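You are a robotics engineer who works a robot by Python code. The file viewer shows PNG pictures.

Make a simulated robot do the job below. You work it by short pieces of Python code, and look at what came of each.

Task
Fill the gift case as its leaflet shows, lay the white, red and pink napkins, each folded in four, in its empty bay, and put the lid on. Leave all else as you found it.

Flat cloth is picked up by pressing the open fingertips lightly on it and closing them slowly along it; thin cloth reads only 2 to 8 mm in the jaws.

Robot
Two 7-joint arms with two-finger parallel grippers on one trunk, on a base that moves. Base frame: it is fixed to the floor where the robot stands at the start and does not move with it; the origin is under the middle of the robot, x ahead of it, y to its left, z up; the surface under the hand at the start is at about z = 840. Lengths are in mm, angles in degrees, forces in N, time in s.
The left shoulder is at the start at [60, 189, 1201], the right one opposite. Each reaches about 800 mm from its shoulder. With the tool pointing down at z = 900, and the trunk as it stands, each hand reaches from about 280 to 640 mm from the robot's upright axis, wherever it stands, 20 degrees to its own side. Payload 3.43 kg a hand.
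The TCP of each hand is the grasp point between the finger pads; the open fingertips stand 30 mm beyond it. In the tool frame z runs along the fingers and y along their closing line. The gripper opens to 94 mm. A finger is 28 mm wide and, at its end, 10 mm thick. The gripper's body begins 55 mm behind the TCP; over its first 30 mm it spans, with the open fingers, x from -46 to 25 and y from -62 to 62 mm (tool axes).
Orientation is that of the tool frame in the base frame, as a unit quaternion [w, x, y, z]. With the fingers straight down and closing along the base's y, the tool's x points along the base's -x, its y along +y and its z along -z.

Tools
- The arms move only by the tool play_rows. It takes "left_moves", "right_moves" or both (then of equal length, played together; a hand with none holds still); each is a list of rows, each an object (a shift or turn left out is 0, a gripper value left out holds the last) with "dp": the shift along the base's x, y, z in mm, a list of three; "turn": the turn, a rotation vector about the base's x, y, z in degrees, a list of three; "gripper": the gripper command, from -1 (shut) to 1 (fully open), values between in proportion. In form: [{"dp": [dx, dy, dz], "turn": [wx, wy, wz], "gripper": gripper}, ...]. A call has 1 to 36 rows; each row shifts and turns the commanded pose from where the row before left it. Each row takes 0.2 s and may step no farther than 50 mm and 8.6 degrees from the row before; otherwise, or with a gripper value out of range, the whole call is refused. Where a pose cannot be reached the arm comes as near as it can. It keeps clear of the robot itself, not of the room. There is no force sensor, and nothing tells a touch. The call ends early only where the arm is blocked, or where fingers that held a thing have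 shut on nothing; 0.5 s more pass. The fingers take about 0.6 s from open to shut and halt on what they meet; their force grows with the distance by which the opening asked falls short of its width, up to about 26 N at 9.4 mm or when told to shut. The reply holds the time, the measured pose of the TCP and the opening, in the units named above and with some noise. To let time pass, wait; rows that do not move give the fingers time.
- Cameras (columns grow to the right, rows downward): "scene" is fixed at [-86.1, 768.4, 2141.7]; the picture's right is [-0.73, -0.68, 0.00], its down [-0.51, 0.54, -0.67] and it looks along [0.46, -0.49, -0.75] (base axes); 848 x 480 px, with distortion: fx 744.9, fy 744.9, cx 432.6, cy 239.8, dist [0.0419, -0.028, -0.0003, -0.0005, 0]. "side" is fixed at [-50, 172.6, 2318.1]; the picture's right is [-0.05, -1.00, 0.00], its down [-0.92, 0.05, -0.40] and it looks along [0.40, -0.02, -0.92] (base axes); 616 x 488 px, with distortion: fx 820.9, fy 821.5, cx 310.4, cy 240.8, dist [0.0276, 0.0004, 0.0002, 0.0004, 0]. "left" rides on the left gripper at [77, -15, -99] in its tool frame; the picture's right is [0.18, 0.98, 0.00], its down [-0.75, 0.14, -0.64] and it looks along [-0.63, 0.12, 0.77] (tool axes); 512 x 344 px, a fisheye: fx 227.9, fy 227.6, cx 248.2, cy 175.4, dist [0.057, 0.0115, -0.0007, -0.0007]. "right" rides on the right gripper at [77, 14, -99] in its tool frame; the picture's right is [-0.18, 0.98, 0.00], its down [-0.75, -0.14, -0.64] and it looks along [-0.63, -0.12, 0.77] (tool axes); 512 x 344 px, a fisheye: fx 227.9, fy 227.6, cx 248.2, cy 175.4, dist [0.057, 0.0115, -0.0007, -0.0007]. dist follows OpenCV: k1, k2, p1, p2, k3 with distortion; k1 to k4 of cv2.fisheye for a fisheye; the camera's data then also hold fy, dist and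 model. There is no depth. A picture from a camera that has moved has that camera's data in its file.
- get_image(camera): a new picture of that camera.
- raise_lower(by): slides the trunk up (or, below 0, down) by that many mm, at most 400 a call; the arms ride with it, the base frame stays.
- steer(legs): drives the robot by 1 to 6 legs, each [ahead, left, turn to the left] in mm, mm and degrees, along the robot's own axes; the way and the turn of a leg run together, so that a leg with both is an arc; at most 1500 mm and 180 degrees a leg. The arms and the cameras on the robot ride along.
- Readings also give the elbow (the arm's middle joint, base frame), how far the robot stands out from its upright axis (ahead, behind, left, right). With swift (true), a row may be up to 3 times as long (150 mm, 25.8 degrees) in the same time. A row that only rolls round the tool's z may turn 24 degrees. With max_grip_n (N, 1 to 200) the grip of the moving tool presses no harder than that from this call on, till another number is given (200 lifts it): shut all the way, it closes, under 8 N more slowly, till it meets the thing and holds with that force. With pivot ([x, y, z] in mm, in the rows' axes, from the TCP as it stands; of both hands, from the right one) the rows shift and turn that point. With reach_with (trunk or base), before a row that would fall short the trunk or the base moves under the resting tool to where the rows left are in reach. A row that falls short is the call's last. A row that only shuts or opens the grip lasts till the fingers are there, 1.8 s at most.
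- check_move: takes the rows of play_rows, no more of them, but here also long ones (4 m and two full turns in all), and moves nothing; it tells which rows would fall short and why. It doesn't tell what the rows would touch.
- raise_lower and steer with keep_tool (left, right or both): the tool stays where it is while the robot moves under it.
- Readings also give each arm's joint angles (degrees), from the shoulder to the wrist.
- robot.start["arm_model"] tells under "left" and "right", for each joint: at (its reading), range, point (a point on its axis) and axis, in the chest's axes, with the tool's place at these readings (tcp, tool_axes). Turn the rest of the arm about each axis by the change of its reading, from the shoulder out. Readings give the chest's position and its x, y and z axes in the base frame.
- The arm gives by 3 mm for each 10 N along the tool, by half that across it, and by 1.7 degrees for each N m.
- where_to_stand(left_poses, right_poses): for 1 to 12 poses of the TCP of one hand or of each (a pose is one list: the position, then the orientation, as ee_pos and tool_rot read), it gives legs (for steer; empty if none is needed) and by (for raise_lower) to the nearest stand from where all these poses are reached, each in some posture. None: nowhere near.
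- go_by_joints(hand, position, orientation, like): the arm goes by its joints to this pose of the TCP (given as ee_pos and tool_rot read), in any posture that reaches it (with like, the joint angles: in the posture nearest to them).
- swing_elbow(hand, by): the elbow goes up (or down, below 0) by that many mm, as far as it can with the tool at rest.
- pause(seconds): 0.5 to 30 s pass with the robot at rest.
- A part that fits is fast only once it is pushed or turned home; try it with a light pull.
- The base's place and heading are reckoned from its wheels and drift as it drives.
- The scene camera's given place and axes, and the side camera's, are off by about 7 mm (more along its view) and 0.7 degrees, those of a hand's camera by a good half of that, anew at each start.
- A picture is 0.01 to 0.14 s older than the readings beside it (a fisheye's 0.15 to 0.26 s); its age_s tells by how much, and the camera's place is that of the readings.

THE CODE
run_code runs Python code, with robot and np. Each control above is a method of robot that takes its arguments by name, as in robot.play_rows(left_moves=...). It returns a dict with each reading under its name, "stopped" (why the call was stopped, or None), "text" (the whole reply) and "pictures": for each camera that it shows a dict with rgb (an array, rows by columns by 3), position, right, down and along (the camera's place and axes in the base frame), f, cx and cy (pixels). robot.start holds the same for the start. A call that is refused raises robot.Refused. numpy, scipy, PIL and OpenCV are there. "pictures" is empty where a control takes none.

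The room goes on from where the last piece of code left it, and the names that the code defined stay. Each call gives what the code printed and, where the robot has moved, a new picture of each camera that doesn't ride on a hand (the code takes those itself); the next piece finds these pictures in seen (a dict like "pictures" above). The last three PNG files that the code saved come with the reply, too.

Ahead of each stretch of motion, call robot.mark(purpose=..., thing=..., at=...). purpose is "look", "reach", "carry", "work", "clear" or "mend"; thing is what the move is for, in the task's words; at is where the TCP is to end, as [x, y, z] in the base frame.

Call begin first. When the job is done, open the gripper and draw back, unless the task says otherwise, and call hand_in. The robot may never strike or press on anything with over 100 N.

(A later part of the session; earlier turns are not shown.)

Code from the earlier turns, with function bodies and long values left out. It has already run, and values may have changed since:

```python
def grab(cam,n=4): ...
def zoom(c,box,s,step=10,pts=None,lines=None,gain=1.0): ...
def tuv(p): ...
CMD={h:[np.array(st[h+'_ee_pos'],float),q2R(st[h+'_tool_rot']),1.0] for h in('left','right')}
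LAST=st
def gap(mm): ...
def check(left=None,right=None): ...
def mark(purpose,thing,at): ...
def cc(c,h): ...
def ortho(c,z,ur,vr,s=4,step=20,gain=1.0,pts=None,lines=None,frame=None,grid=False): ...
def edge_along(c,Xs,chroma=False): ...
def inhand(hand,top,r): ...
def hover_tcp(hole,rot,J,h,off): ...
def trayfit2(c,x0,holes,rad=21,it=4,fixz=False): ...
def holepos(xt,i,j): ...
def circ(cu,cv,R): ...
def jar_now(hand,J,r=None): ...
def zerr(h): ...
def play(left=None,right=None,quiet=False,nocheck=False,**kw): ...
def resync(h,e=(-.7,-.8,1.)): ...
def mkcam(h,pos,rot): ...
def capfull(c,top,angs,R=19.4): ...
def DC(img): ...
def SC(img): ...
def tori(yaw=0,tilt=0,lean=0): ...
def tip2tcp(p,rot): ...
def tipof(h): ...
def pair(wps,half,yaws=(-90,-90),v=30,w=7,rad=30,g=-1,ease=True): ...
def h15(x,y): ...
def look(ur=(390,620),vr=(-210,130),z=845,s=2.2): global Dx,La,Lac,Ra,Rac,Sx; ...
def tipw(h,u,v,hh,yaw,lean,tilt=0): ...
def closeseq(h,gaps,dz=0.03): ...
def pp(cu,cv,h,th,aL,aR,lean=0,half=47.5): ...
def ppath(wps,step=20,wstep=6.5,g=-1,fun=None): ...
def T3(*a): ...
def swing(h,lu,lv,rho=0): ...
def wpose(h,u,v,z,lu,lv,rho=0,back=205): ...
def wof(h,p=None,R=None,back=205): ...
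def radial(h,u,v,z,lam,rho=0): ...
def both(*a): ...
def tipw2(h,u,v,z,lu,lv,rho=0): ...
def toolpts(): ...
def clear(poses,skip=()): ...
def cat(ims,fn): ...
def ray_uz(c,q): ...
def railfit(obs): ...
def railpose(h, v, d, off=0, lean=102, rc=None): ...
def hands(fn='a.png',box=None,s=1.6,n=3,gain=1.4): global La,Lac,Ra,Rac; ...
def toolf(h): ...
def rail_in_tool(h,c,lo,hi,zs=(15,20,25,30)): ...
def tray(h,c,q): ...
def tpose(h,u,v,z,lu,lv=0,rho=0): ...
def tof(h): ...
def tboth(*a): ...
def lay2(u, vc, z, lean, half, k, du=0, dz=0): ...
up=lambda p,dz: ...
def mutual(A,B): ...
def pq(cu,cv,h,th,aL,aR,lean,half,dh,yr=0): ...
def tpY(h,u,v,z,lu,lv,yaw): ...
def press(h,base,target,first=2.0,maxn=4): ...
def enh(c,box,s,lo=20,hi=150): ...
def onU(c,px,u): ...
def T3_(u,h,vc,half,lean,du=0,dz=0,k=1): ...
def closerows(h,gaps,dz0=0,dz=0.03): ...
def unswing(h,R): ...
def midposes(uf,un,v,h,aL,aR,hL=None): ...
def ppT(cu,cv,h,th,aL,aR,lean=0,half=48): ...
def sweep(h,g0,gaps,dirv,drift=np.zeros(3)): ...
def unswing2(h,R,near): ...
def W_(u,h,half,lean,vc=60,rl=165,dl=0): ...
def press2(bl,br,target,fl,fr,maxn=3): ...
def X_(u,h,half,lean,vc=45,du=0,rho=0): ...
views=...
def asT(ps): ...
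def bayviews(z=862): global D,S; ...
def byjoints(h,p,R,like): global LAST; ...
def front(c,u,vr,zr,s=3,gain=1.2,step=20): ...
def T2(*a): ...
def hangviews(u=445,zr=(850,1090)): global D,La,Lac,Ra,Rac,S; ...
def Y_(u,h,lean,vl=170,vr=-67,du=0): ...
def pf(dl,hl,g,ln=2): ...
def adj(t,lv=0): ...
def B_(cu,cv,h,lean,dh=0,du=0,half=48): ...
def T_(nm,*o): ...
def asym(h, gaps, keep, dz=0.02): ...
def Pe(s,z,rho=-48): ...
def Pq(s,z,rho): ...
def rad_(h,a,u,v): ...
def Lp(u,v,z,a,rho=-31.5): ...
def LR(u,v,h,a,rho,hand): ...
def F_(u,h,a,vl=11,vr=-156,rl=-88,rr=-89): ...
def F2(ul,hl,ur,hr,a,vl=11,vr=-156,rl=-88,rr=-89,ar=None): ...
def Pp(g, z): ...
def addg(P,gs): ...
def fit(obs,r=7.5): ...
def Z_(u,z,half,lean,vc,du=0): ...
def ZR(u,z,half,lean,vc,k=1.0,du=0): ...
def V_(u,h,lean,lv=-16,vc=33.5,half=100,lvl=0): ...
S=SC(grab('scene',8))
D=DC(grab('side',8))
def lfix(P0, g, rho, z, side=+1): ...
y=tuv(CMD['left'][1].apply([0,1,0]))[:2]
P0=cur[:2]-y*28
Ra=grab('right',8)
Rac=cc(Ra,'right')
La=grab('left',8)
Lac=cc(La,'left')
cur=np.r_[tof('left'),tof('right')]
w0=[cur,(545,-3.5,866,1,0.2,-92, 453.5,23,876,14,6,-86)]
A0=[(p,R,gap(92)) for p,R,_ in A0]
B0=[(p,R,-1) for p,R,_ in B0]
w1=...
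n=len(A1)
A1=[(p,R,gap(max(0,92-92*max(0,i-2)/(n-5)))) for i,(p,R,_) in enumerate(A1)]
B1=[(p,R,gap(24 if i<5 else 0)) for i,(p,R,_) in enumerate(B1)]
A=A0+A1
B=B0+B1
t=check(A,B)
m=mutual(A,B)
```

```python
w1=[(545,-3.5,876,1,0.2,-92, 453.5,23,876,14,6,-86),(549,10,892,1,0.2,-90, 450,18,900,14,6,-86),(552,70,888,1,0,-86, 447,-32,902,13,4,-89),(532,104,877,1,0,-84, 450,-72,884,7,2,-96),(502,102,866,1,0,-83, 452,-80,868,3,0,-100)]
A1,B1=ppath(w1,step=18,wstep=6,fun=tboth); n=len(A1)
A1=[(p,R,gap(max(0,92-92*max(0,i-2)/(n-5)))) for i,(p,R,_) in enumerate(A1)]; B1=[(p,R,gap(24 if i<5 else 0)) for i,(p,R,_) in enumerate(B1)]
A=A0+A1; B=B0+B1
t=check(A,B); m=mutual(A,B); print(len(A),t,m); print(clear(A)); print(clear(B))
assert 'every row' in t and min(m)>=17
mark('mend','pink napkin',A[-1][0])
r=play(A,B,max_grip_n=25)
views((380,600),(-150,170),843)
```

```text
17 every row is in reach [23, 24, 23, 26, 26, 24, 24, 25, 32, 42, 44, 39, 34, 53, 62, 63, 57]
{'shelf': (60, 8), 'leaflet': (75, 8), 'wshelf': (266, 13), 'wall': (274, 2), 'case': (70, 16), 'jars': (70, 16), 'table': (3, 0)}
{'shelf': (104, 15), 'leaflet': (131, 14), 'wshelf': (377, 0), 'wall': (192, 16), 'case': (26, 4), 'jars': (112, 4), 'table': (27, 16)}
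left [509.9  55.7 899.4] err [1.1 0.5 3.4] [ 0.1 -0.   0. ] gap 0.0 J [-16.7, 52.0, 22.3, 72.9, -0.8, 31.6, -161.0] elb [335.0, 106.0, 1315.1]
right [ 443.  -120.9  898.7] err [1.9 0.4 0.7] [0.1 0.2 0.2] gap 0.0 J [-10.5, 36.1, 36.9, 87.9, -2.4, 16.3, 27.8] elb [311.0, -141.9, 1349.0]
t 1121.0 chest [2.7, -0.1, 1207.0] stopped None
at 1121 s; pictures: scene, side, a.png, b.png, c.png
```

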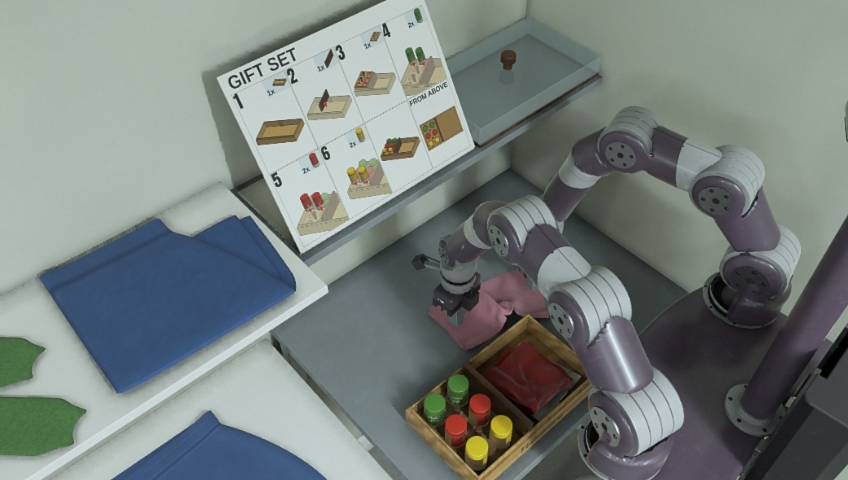

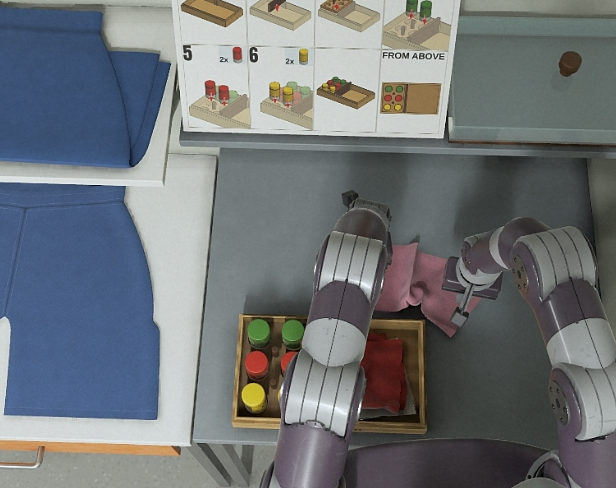

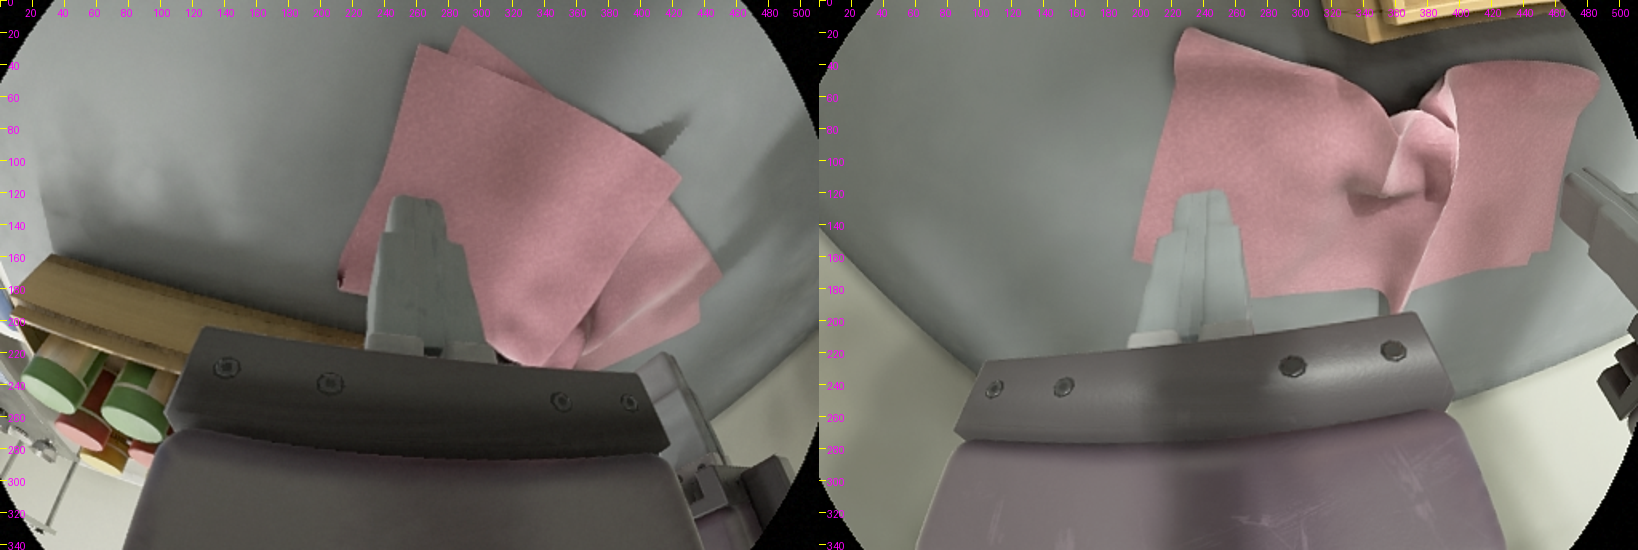

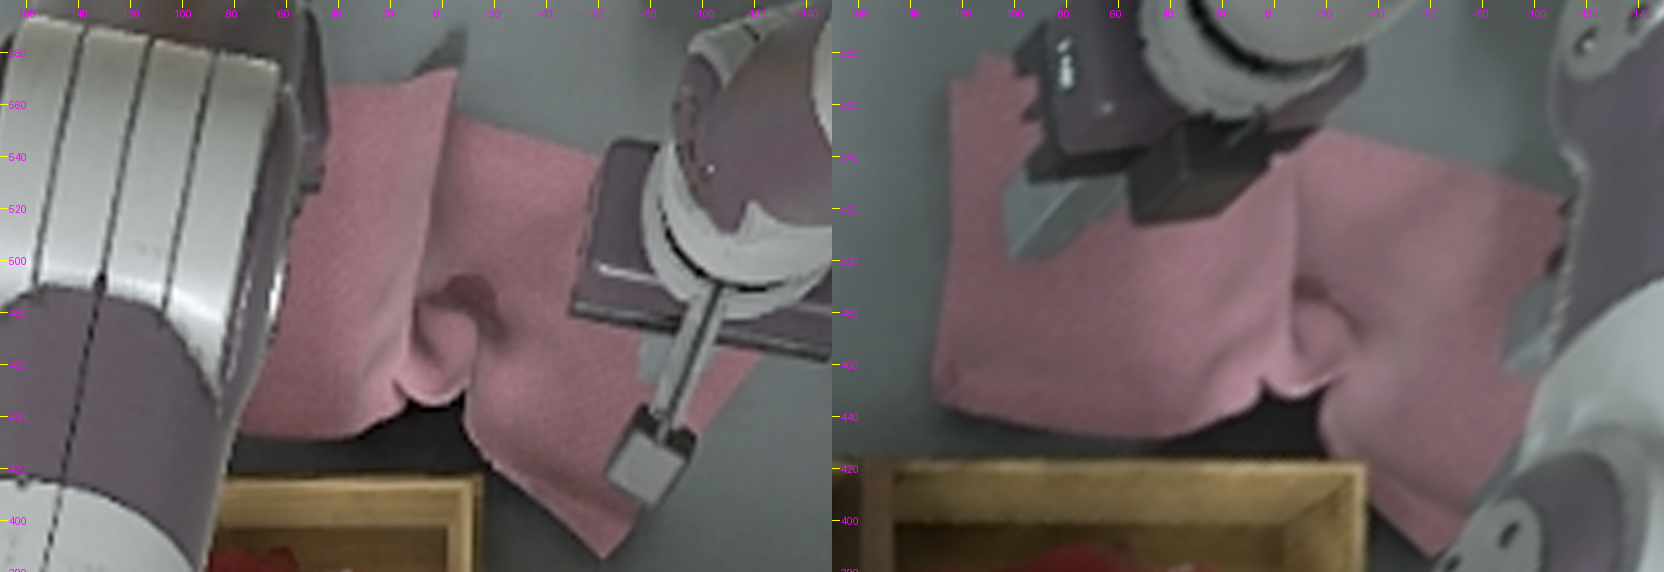

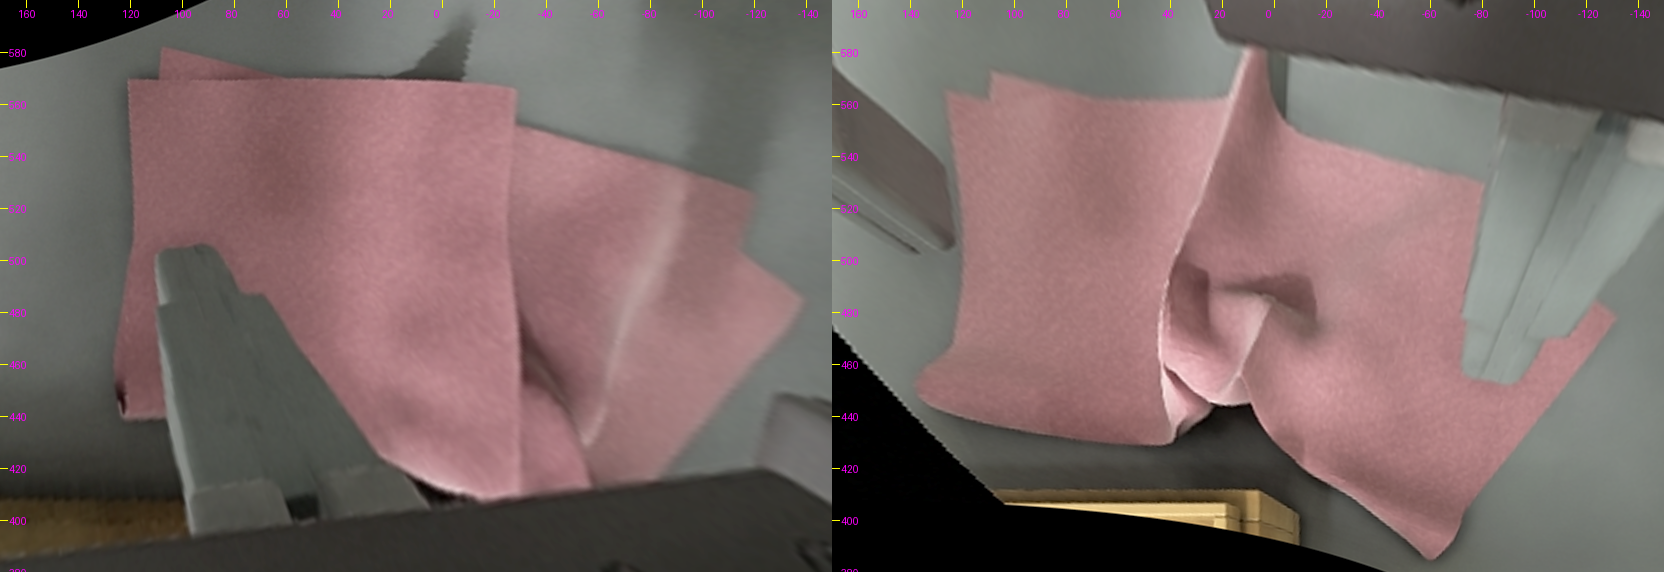

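```python
cur=np.r_[tof('left'),tof('right')]
A,B=ppath([cur,(500,101,847,1,0,-83, 452,-76,846,2,0,-100)],step=8,wstep=6,fun=tboth)
A=[(p,R,gap(0)) for p,R,_ in A]; B=[(p,R,gap(0)) for p,R,_ in B]
t=check(A,B); assert 'every row' in t, t
r=play(A,B,max_grip_n=25)
bl,br=zerr('left'),zerr('right'); print(bl,br)
press2(bl,br,1.3,6.3,6.6,maxn=4)
print(LAST['left_ee_pos'],LAST['right_ee_pos'])
```

```text
left [507.9  54.9 880.8] err [1.2 0.5 3.8] [ 0.1 -0.   0. ] gap 0.0 J [-16.9, 54.5, 22.8, 71.5, -0.8, 30.0, -160.8] elb [339.1, 104.0, 1301.0]
right [ 443.4 -116.9  877. ] err [1.4 0.4 1. ] [0.1 0.2 0. ] gap 0.0 J [-11.0, 40.3, 36.9, 84.9, -2.0, 16.0, 28.2] elb [320.2, -138.1, 1329.9]
t 1122.8 chest [2.8, -0.0, 1207.0] stopped None
3.8045691453081645 1.0182751894270723
left 840.7 over 0.3
right 839.4 over 0.3
left 838.9 over 1.6
right 837.6 over 1.9
[507.6, 54.7, 874.3] [443.1, -116.9, 870.5]
at 1124 s; pictures: scene, side
```

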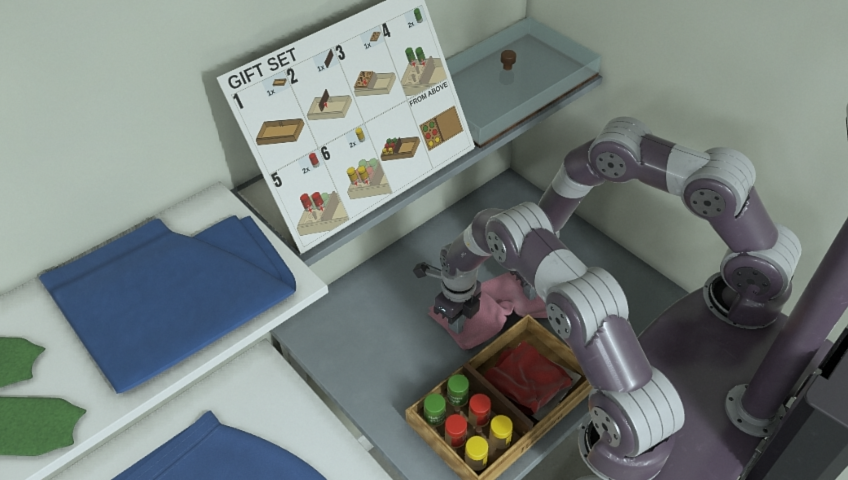

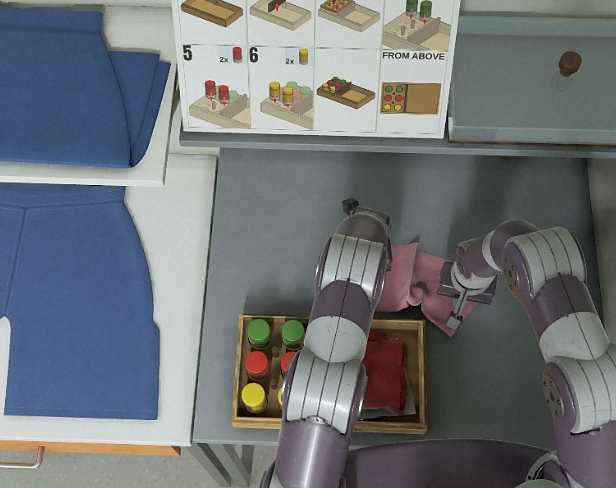

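```python
cur=np.r_[tof('left'),tof('right')]; zl,zr=cur[2],cur[8]
A,B=ppath([cur,(500,118,zl,1,0,-82, 474,-84,zr+0.1,2,0,-87),(501,135,zl,1,0,-81, 494,-88,zr+0.2,2,0,-73)],step=5,wstep=3,fun=tboth)
A=[(p,R,gap(0)) for p,R,_ in A]; B=[(p,R,gap(0)) for p,R,_ in B]
t=check(A,B); assert 'every row' in t, t
r=play(A,B,max_grip_n=25)
views((390,610),(-150,190),843)
```

```text
left [512.3  88.2 874.1] err [1.5 0.  5.2] [ 0.1 -0.2  0.1] gap 0.0 J [-12.7, 54.9, 23.4, 71.6, -0.6, 28.9, -163.0] elb [345.1, 125.1, 1297.1]
right [ 483.9 -132.7  870.3] err [1.2 0.5 2.5] [-0.1  0.3 -0.1] gap 0.0 J [-7.8, 47.5, 32.0, 76.7, -1.5, 22.2, -2.4] elb [337.0, -150.9, 1310.0]
t 1127.0 chest [1.8, -0.2, 1207.3] stopped None
at 1127 s; pictures: scene, side, a.png, b.png, c.png
```

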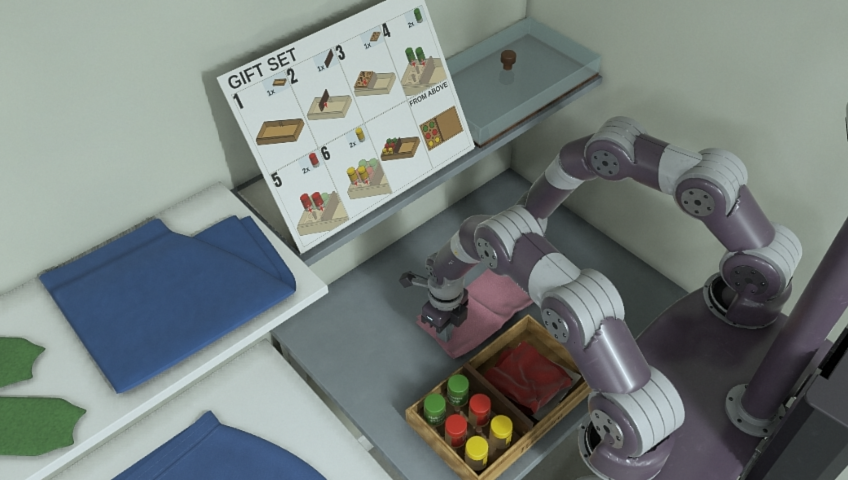

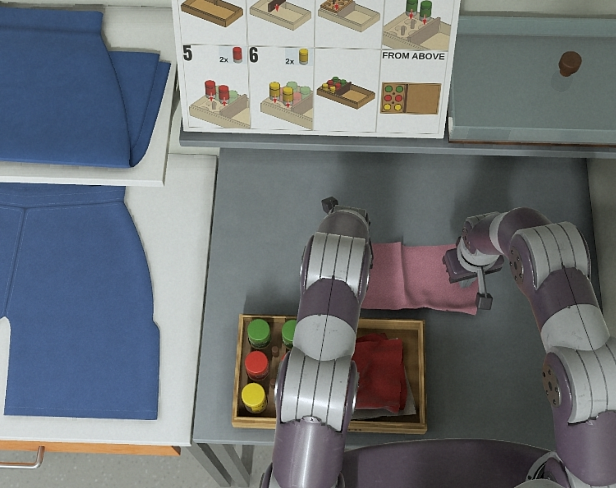

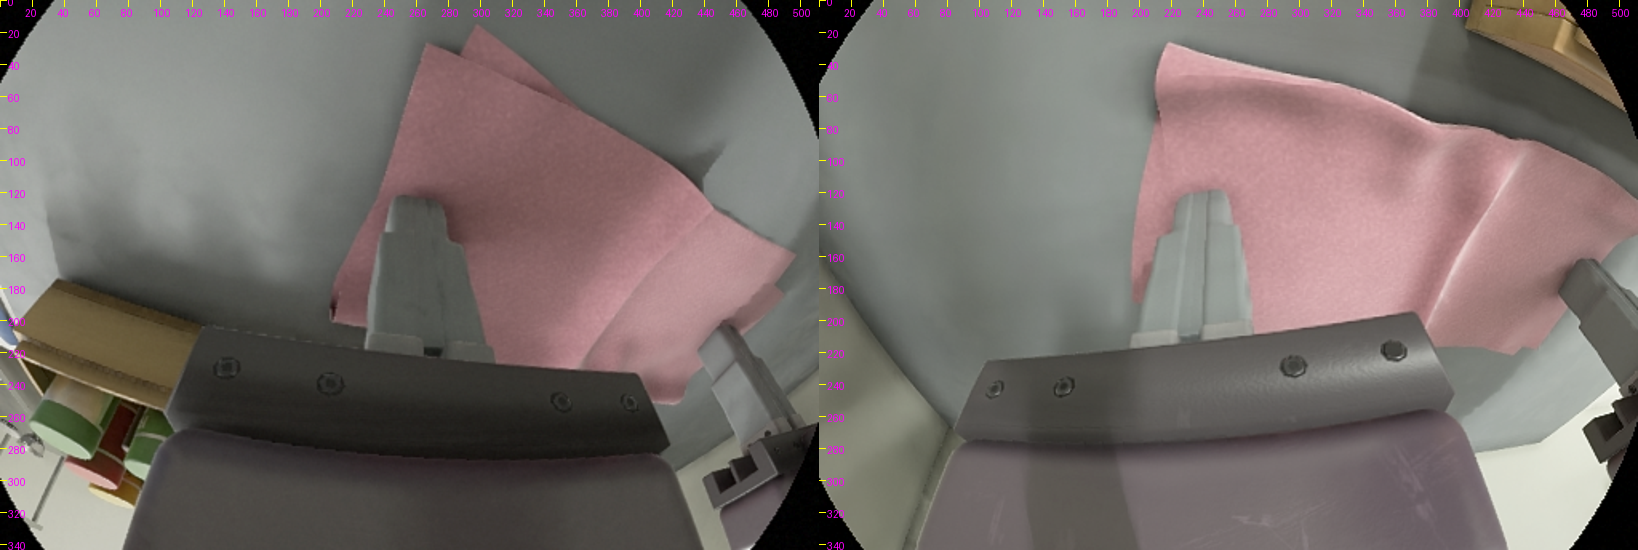

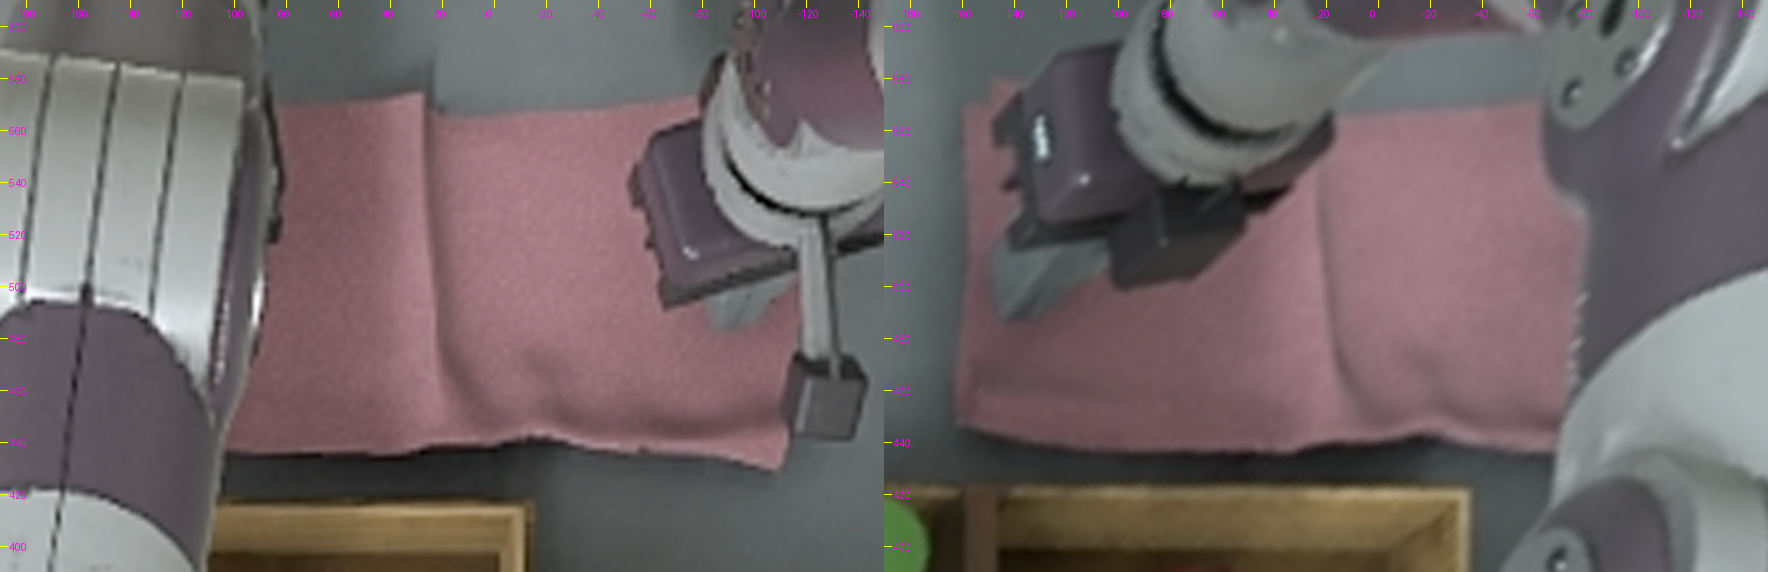

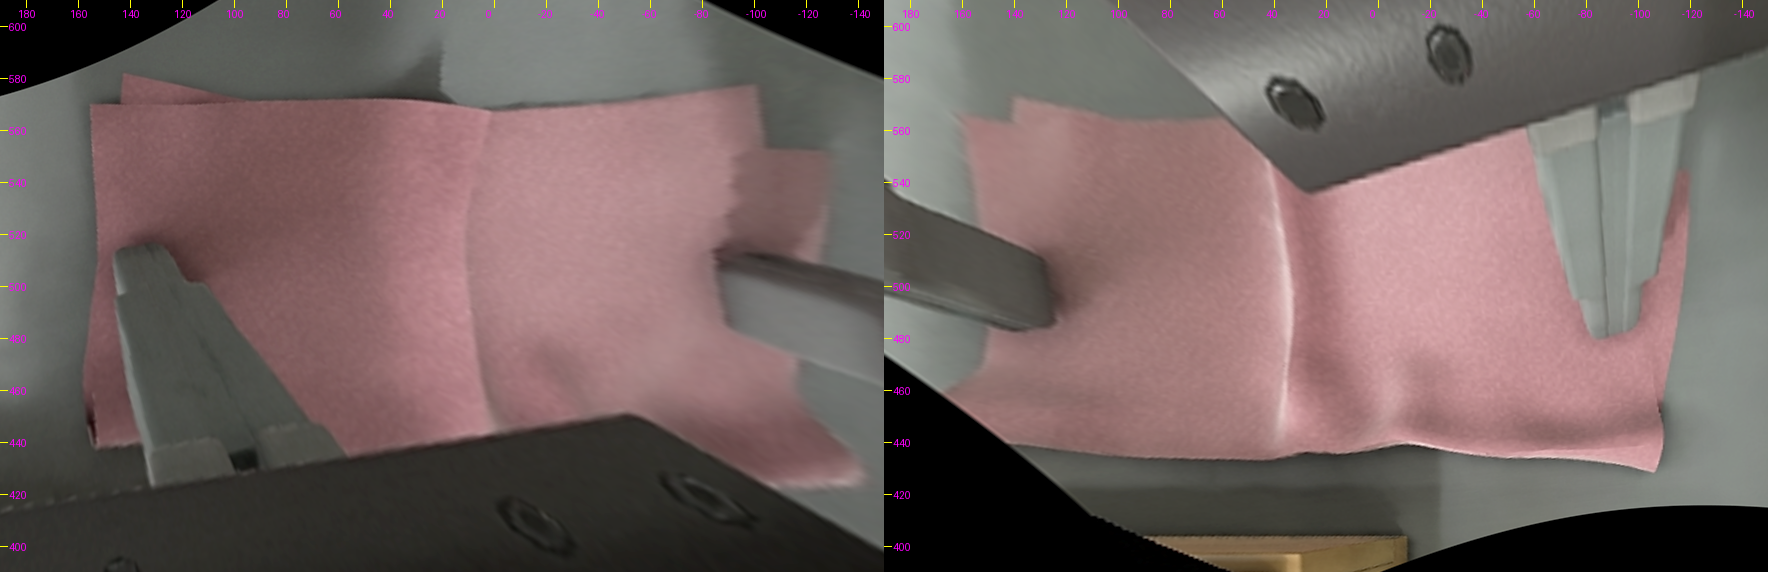

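```python
cur=np.r_[tof('left'),tof('right')]; zl,zr=cur[2],cur[8]
A,B=ppath([cur,(501,135,zl-0.8,1,0,-81, 493,-92,zr+0.4,2,0,-74.5),(501,135,zl-0.8,1,0,-81, 490,-105,zr+0.4,2,0,-79)],step=3,wstep=3,fun=tboth)
A=[(p,R,gap(0)) for p,R,_ in A]; B=[(p,R,gap(0)) for p,R,_ in B]
t=check(A,B); assert 'every row' in t, t
r=play(A,B,max_grip_n=25)
views((390,610),(-150,190),843)
```

```text
left [512.3  88.2 874.1] err [1.5 0.  6. ] [ 0.1 -0.  -0. ] gap 0.0 J [-12.7, 54.8, 23.4, 71.7, -0.5, 28.9, -163.1] elb [345.1, 125.1, 1297.1]
right [ 479.2 -149.1  870.7] err [2.  0.6 2.5] [ 0.1 -0.1 -0.1] gap 0.0 J [-5.6, 46.0, 33.1, 78.5, -0.8, 20.2, 0.7] elb [335.2, -162.0, 1314.0]
t 1128.8 chest [2.0, -0.1, 1207.3] stopped None
at 1129 s; pictures: scene, side, a.png, b.png, c.png
```

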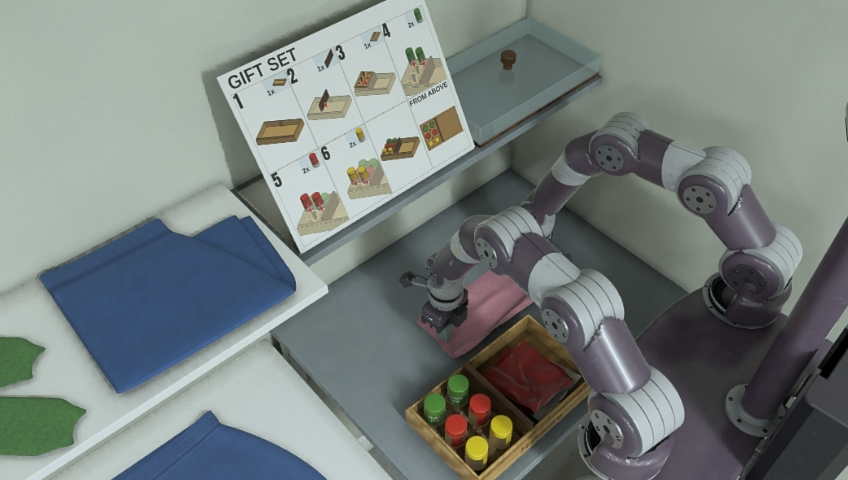

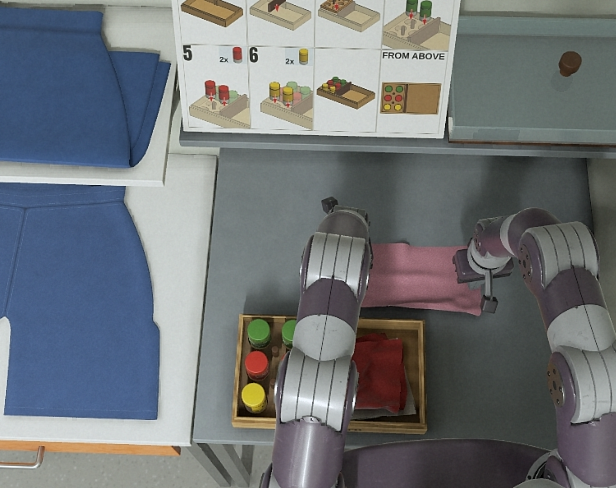

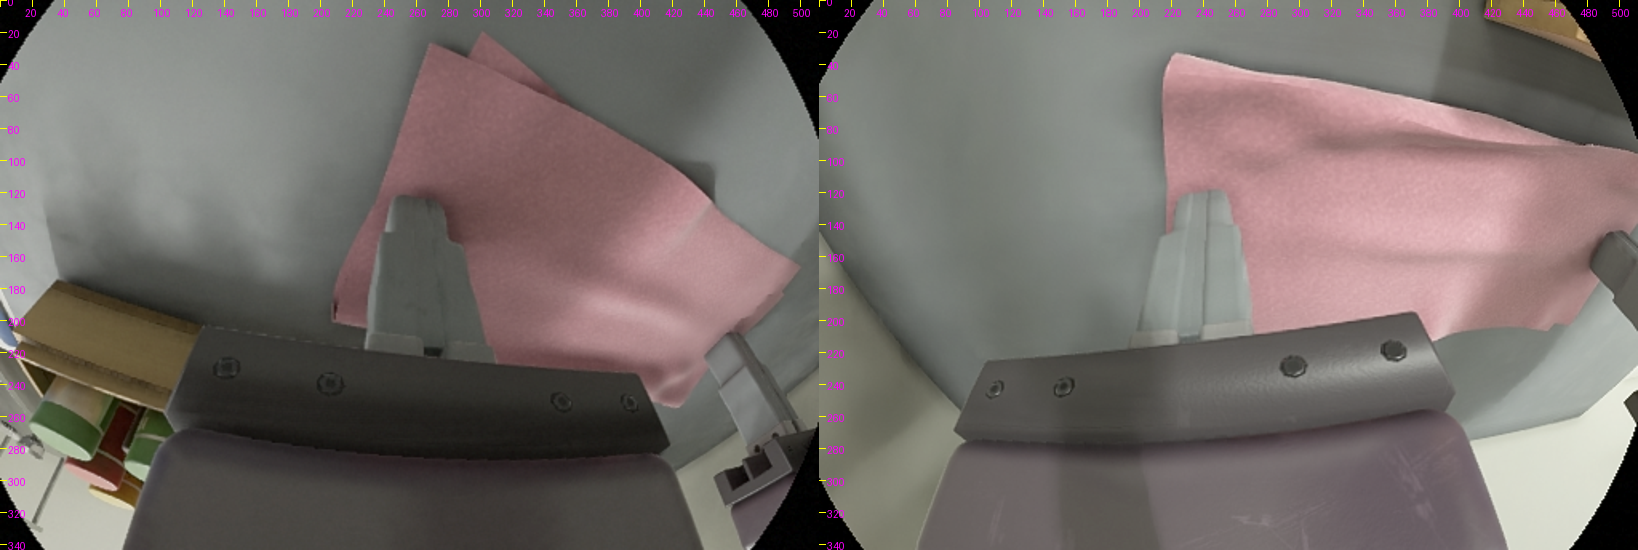

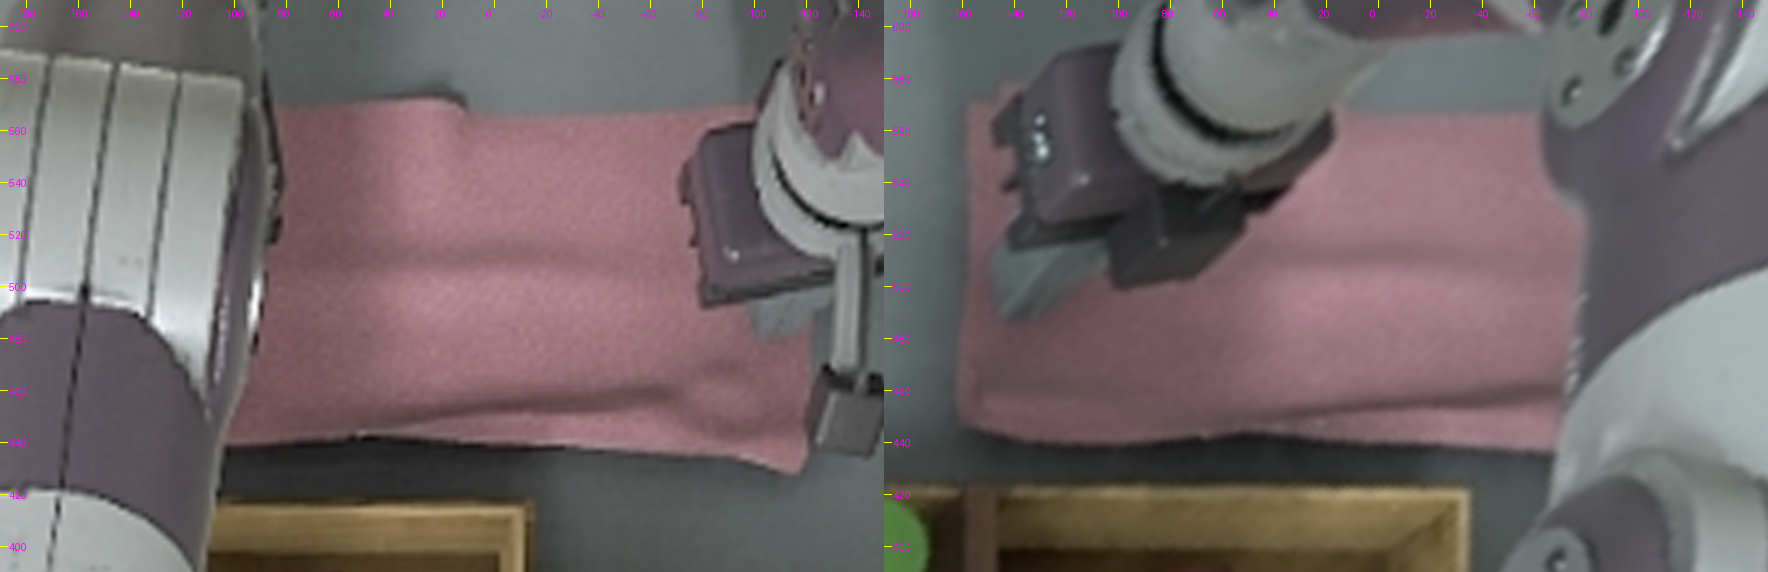

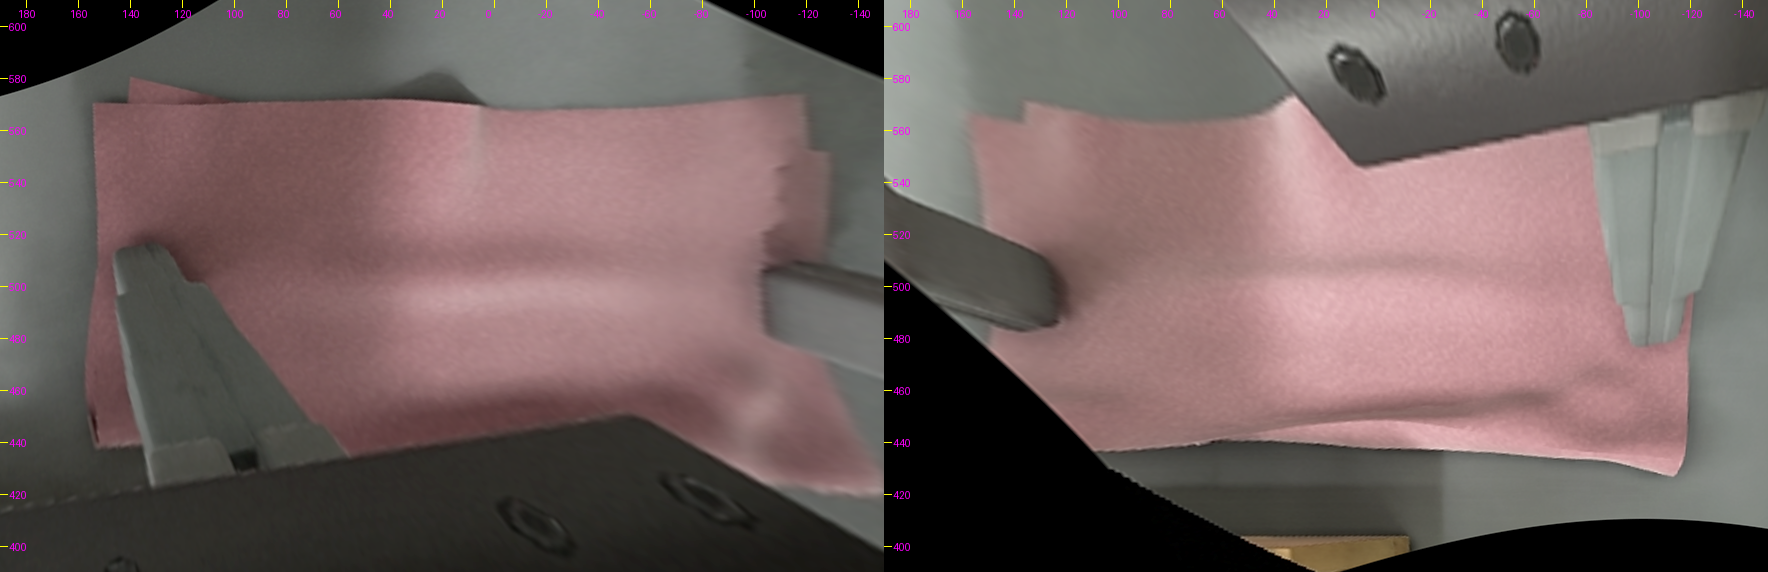

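```python
cur=np.r_[tof('left'),tof('right')]; zl,zr=cur[2],cur[8]
mark('work','pink napkin',tpose('left',501,109,zl,1,0,-81)[0])
A,B=ppath([cur,(501,121,zl+0.8,1,0,-81, 490,-91,zr-0.2,2,0,-79)],step=3,wstep=3,fun=tboth)
A=[(p,R,gap(0)) for p,R,_ in A]; B=[(p,R,gap(0)) for p,R,_ in B]
t=check(A,B); assert 'every row' in t, t
r=play(A,B,max_grip_n=25)
views((390,610),(-150,190),843)
```

```text
left [511.2  75.3 874.2] err [1.7 1.  5.3] [ 0.2 -0.1 -0. ] gap 0.0 J [-14.3, 55.2, 23.2, 71.2, -0.8, 29.3, -161.2] elb [344.0, 115.9, 1295.9]
right [ 479.9 -136.6  870.6] err [ 1.4 -0.8  2.6] [-0.1 -0.1  0. ] gap 0.0 J [-7.4, 46.4, 32.9, 77.9, -1.4, 20.7, 3.0] elb [335.1, -153.1, 1313.2]
t 1130.5 chest [1.9, -0.3, 1207.3] stopped None
at 1131 s; pictures: scene, side, a.png, b.png, c.png
```

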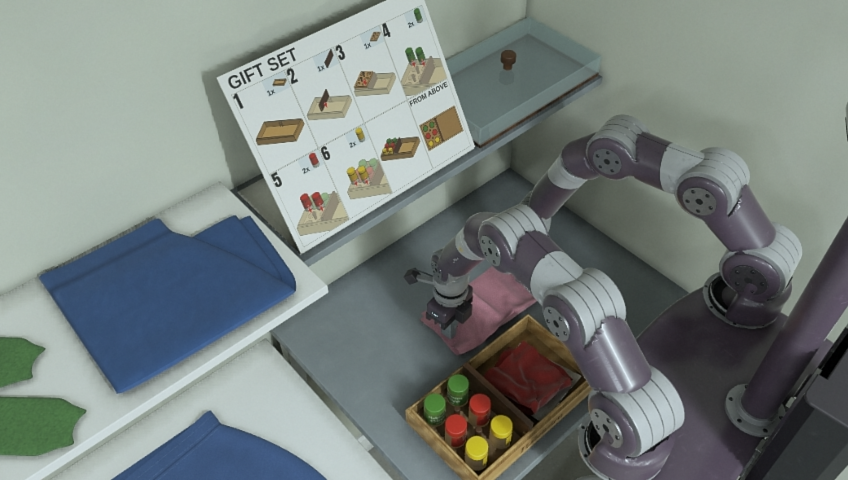

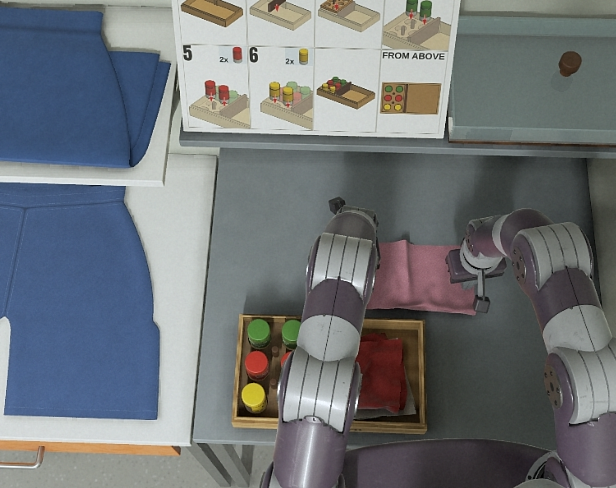

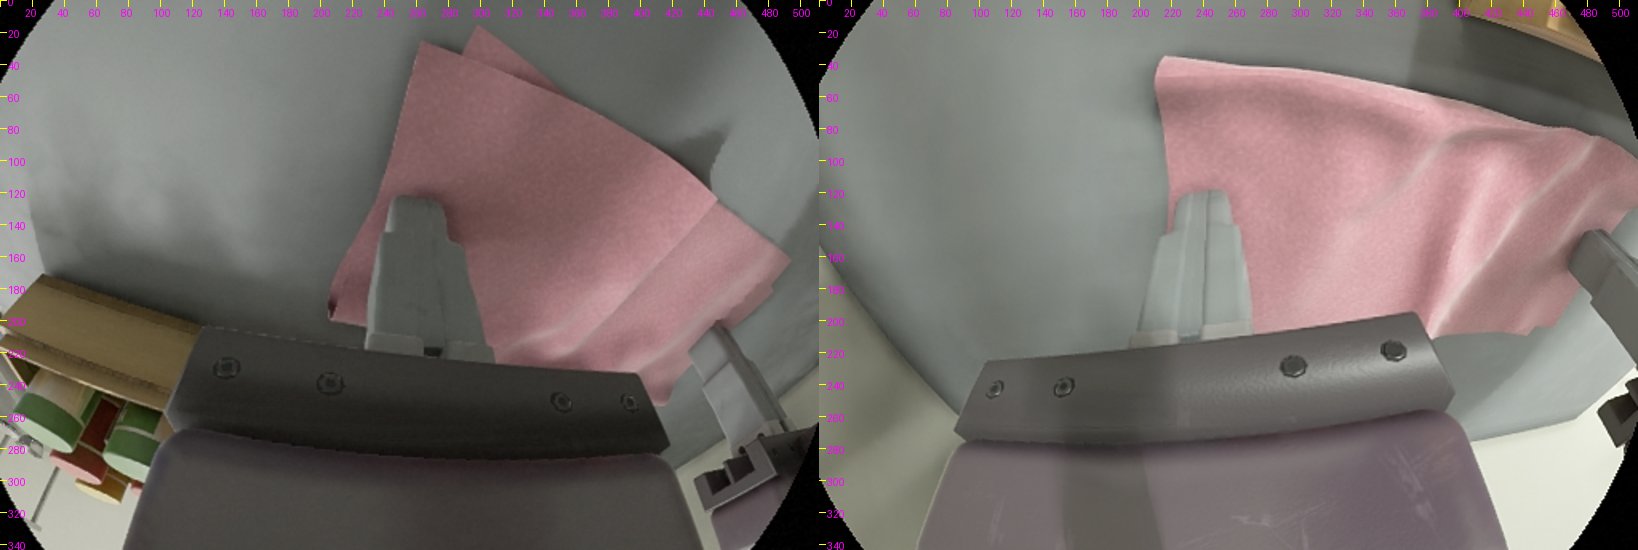

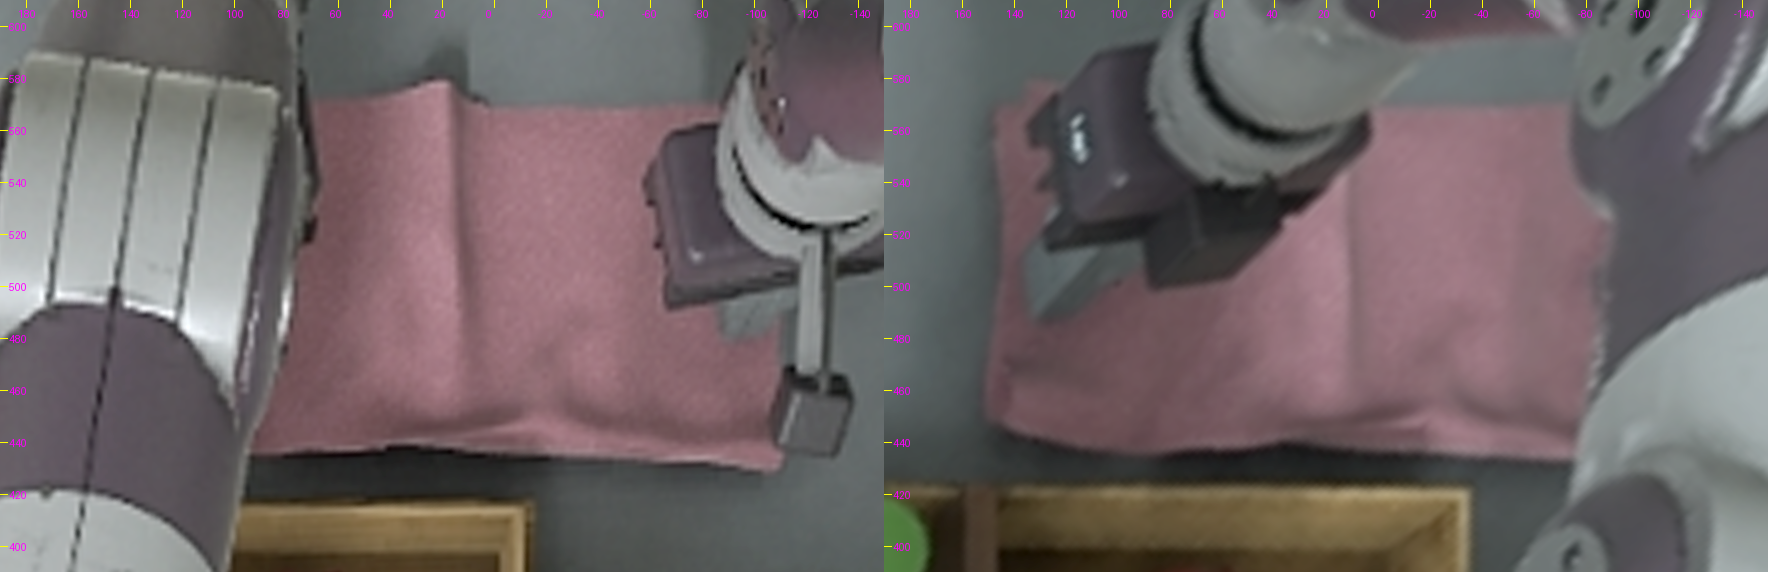

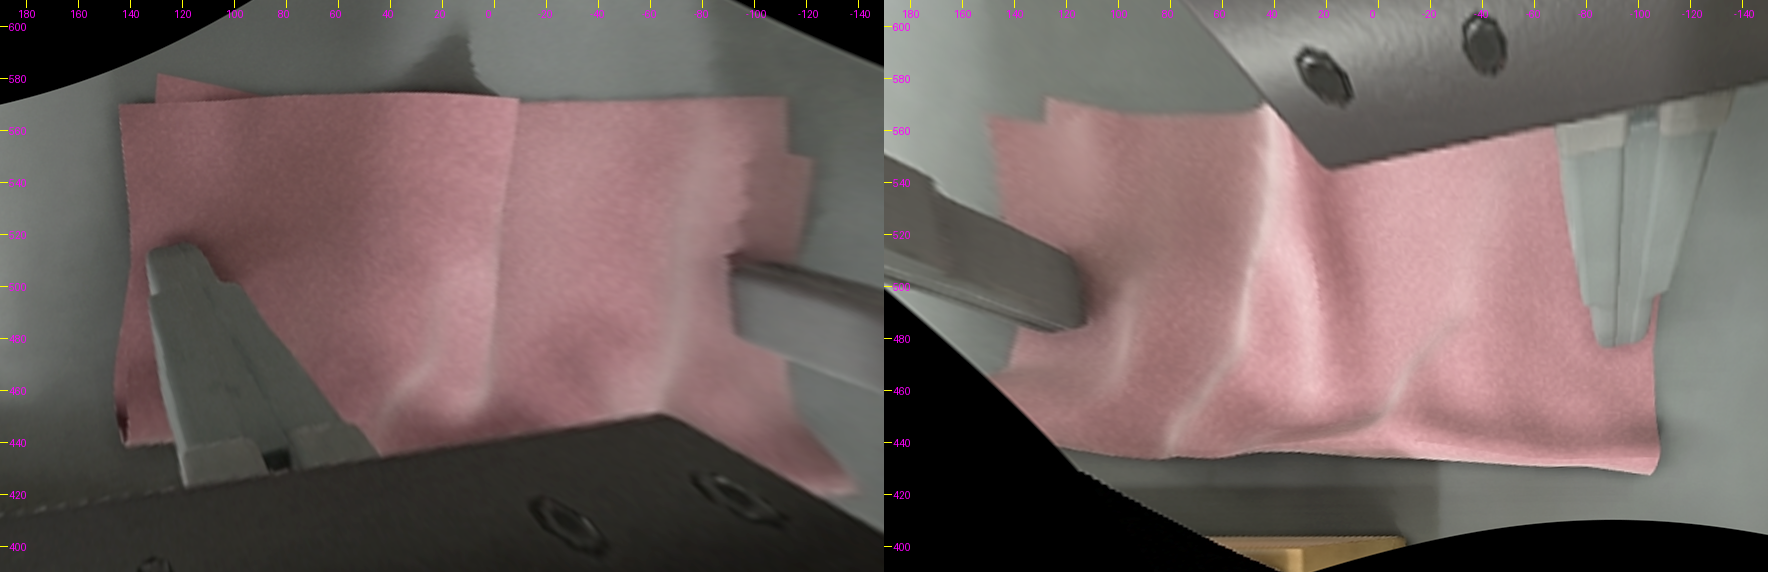

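```python
cur=np.r_[tof('left'),tof('right')]; zl,zr=cur[2],cur[8]
A,B=ppath([cur,(501,103,zl,1,0,-81, 490,-73,zr,2,0,-79)],step=3.5,wstep=3,fun=tboth)
A=[(p,R,gap(0)) for p,R,_ in A]; B=[(p,R,gap(0)) for p,R,_ in B]
t=check(A,B); m=mutual(A,B); print(m); assert 'every row' in t and min(m)>=17, t
r=play(A,B,max_grip_n=25)
views((390,610),(-150,190),843)
```

```text
[84, 78, 72, 65, 59, 53, 51]
left [509.4  57.5 874.3] err [1.5 1.2 5.4] [ 0.1 -0.2 -0. ] gap 0.0 J [-16.5, 55.8, 22.8, 70.4, -0.9, 29.9, -159.1] elb [342.0, 105.1, 1294.0]
right [ 481.3 -117.9  870.5] err [ 1.2 -0.   2.5] [-0.1  0.   0. ] gap 0.0 J [-9.9, 47.2, 32.3, 76.9, -1.6, 21.7, 5.6] elb [335.1, -140.8, 1310.2]
t 1132.2 chest [1.8, -0.2, 1207.3] stopped None
at 1132 s; pictures: scene, side, a.png, b.png, c.png
```

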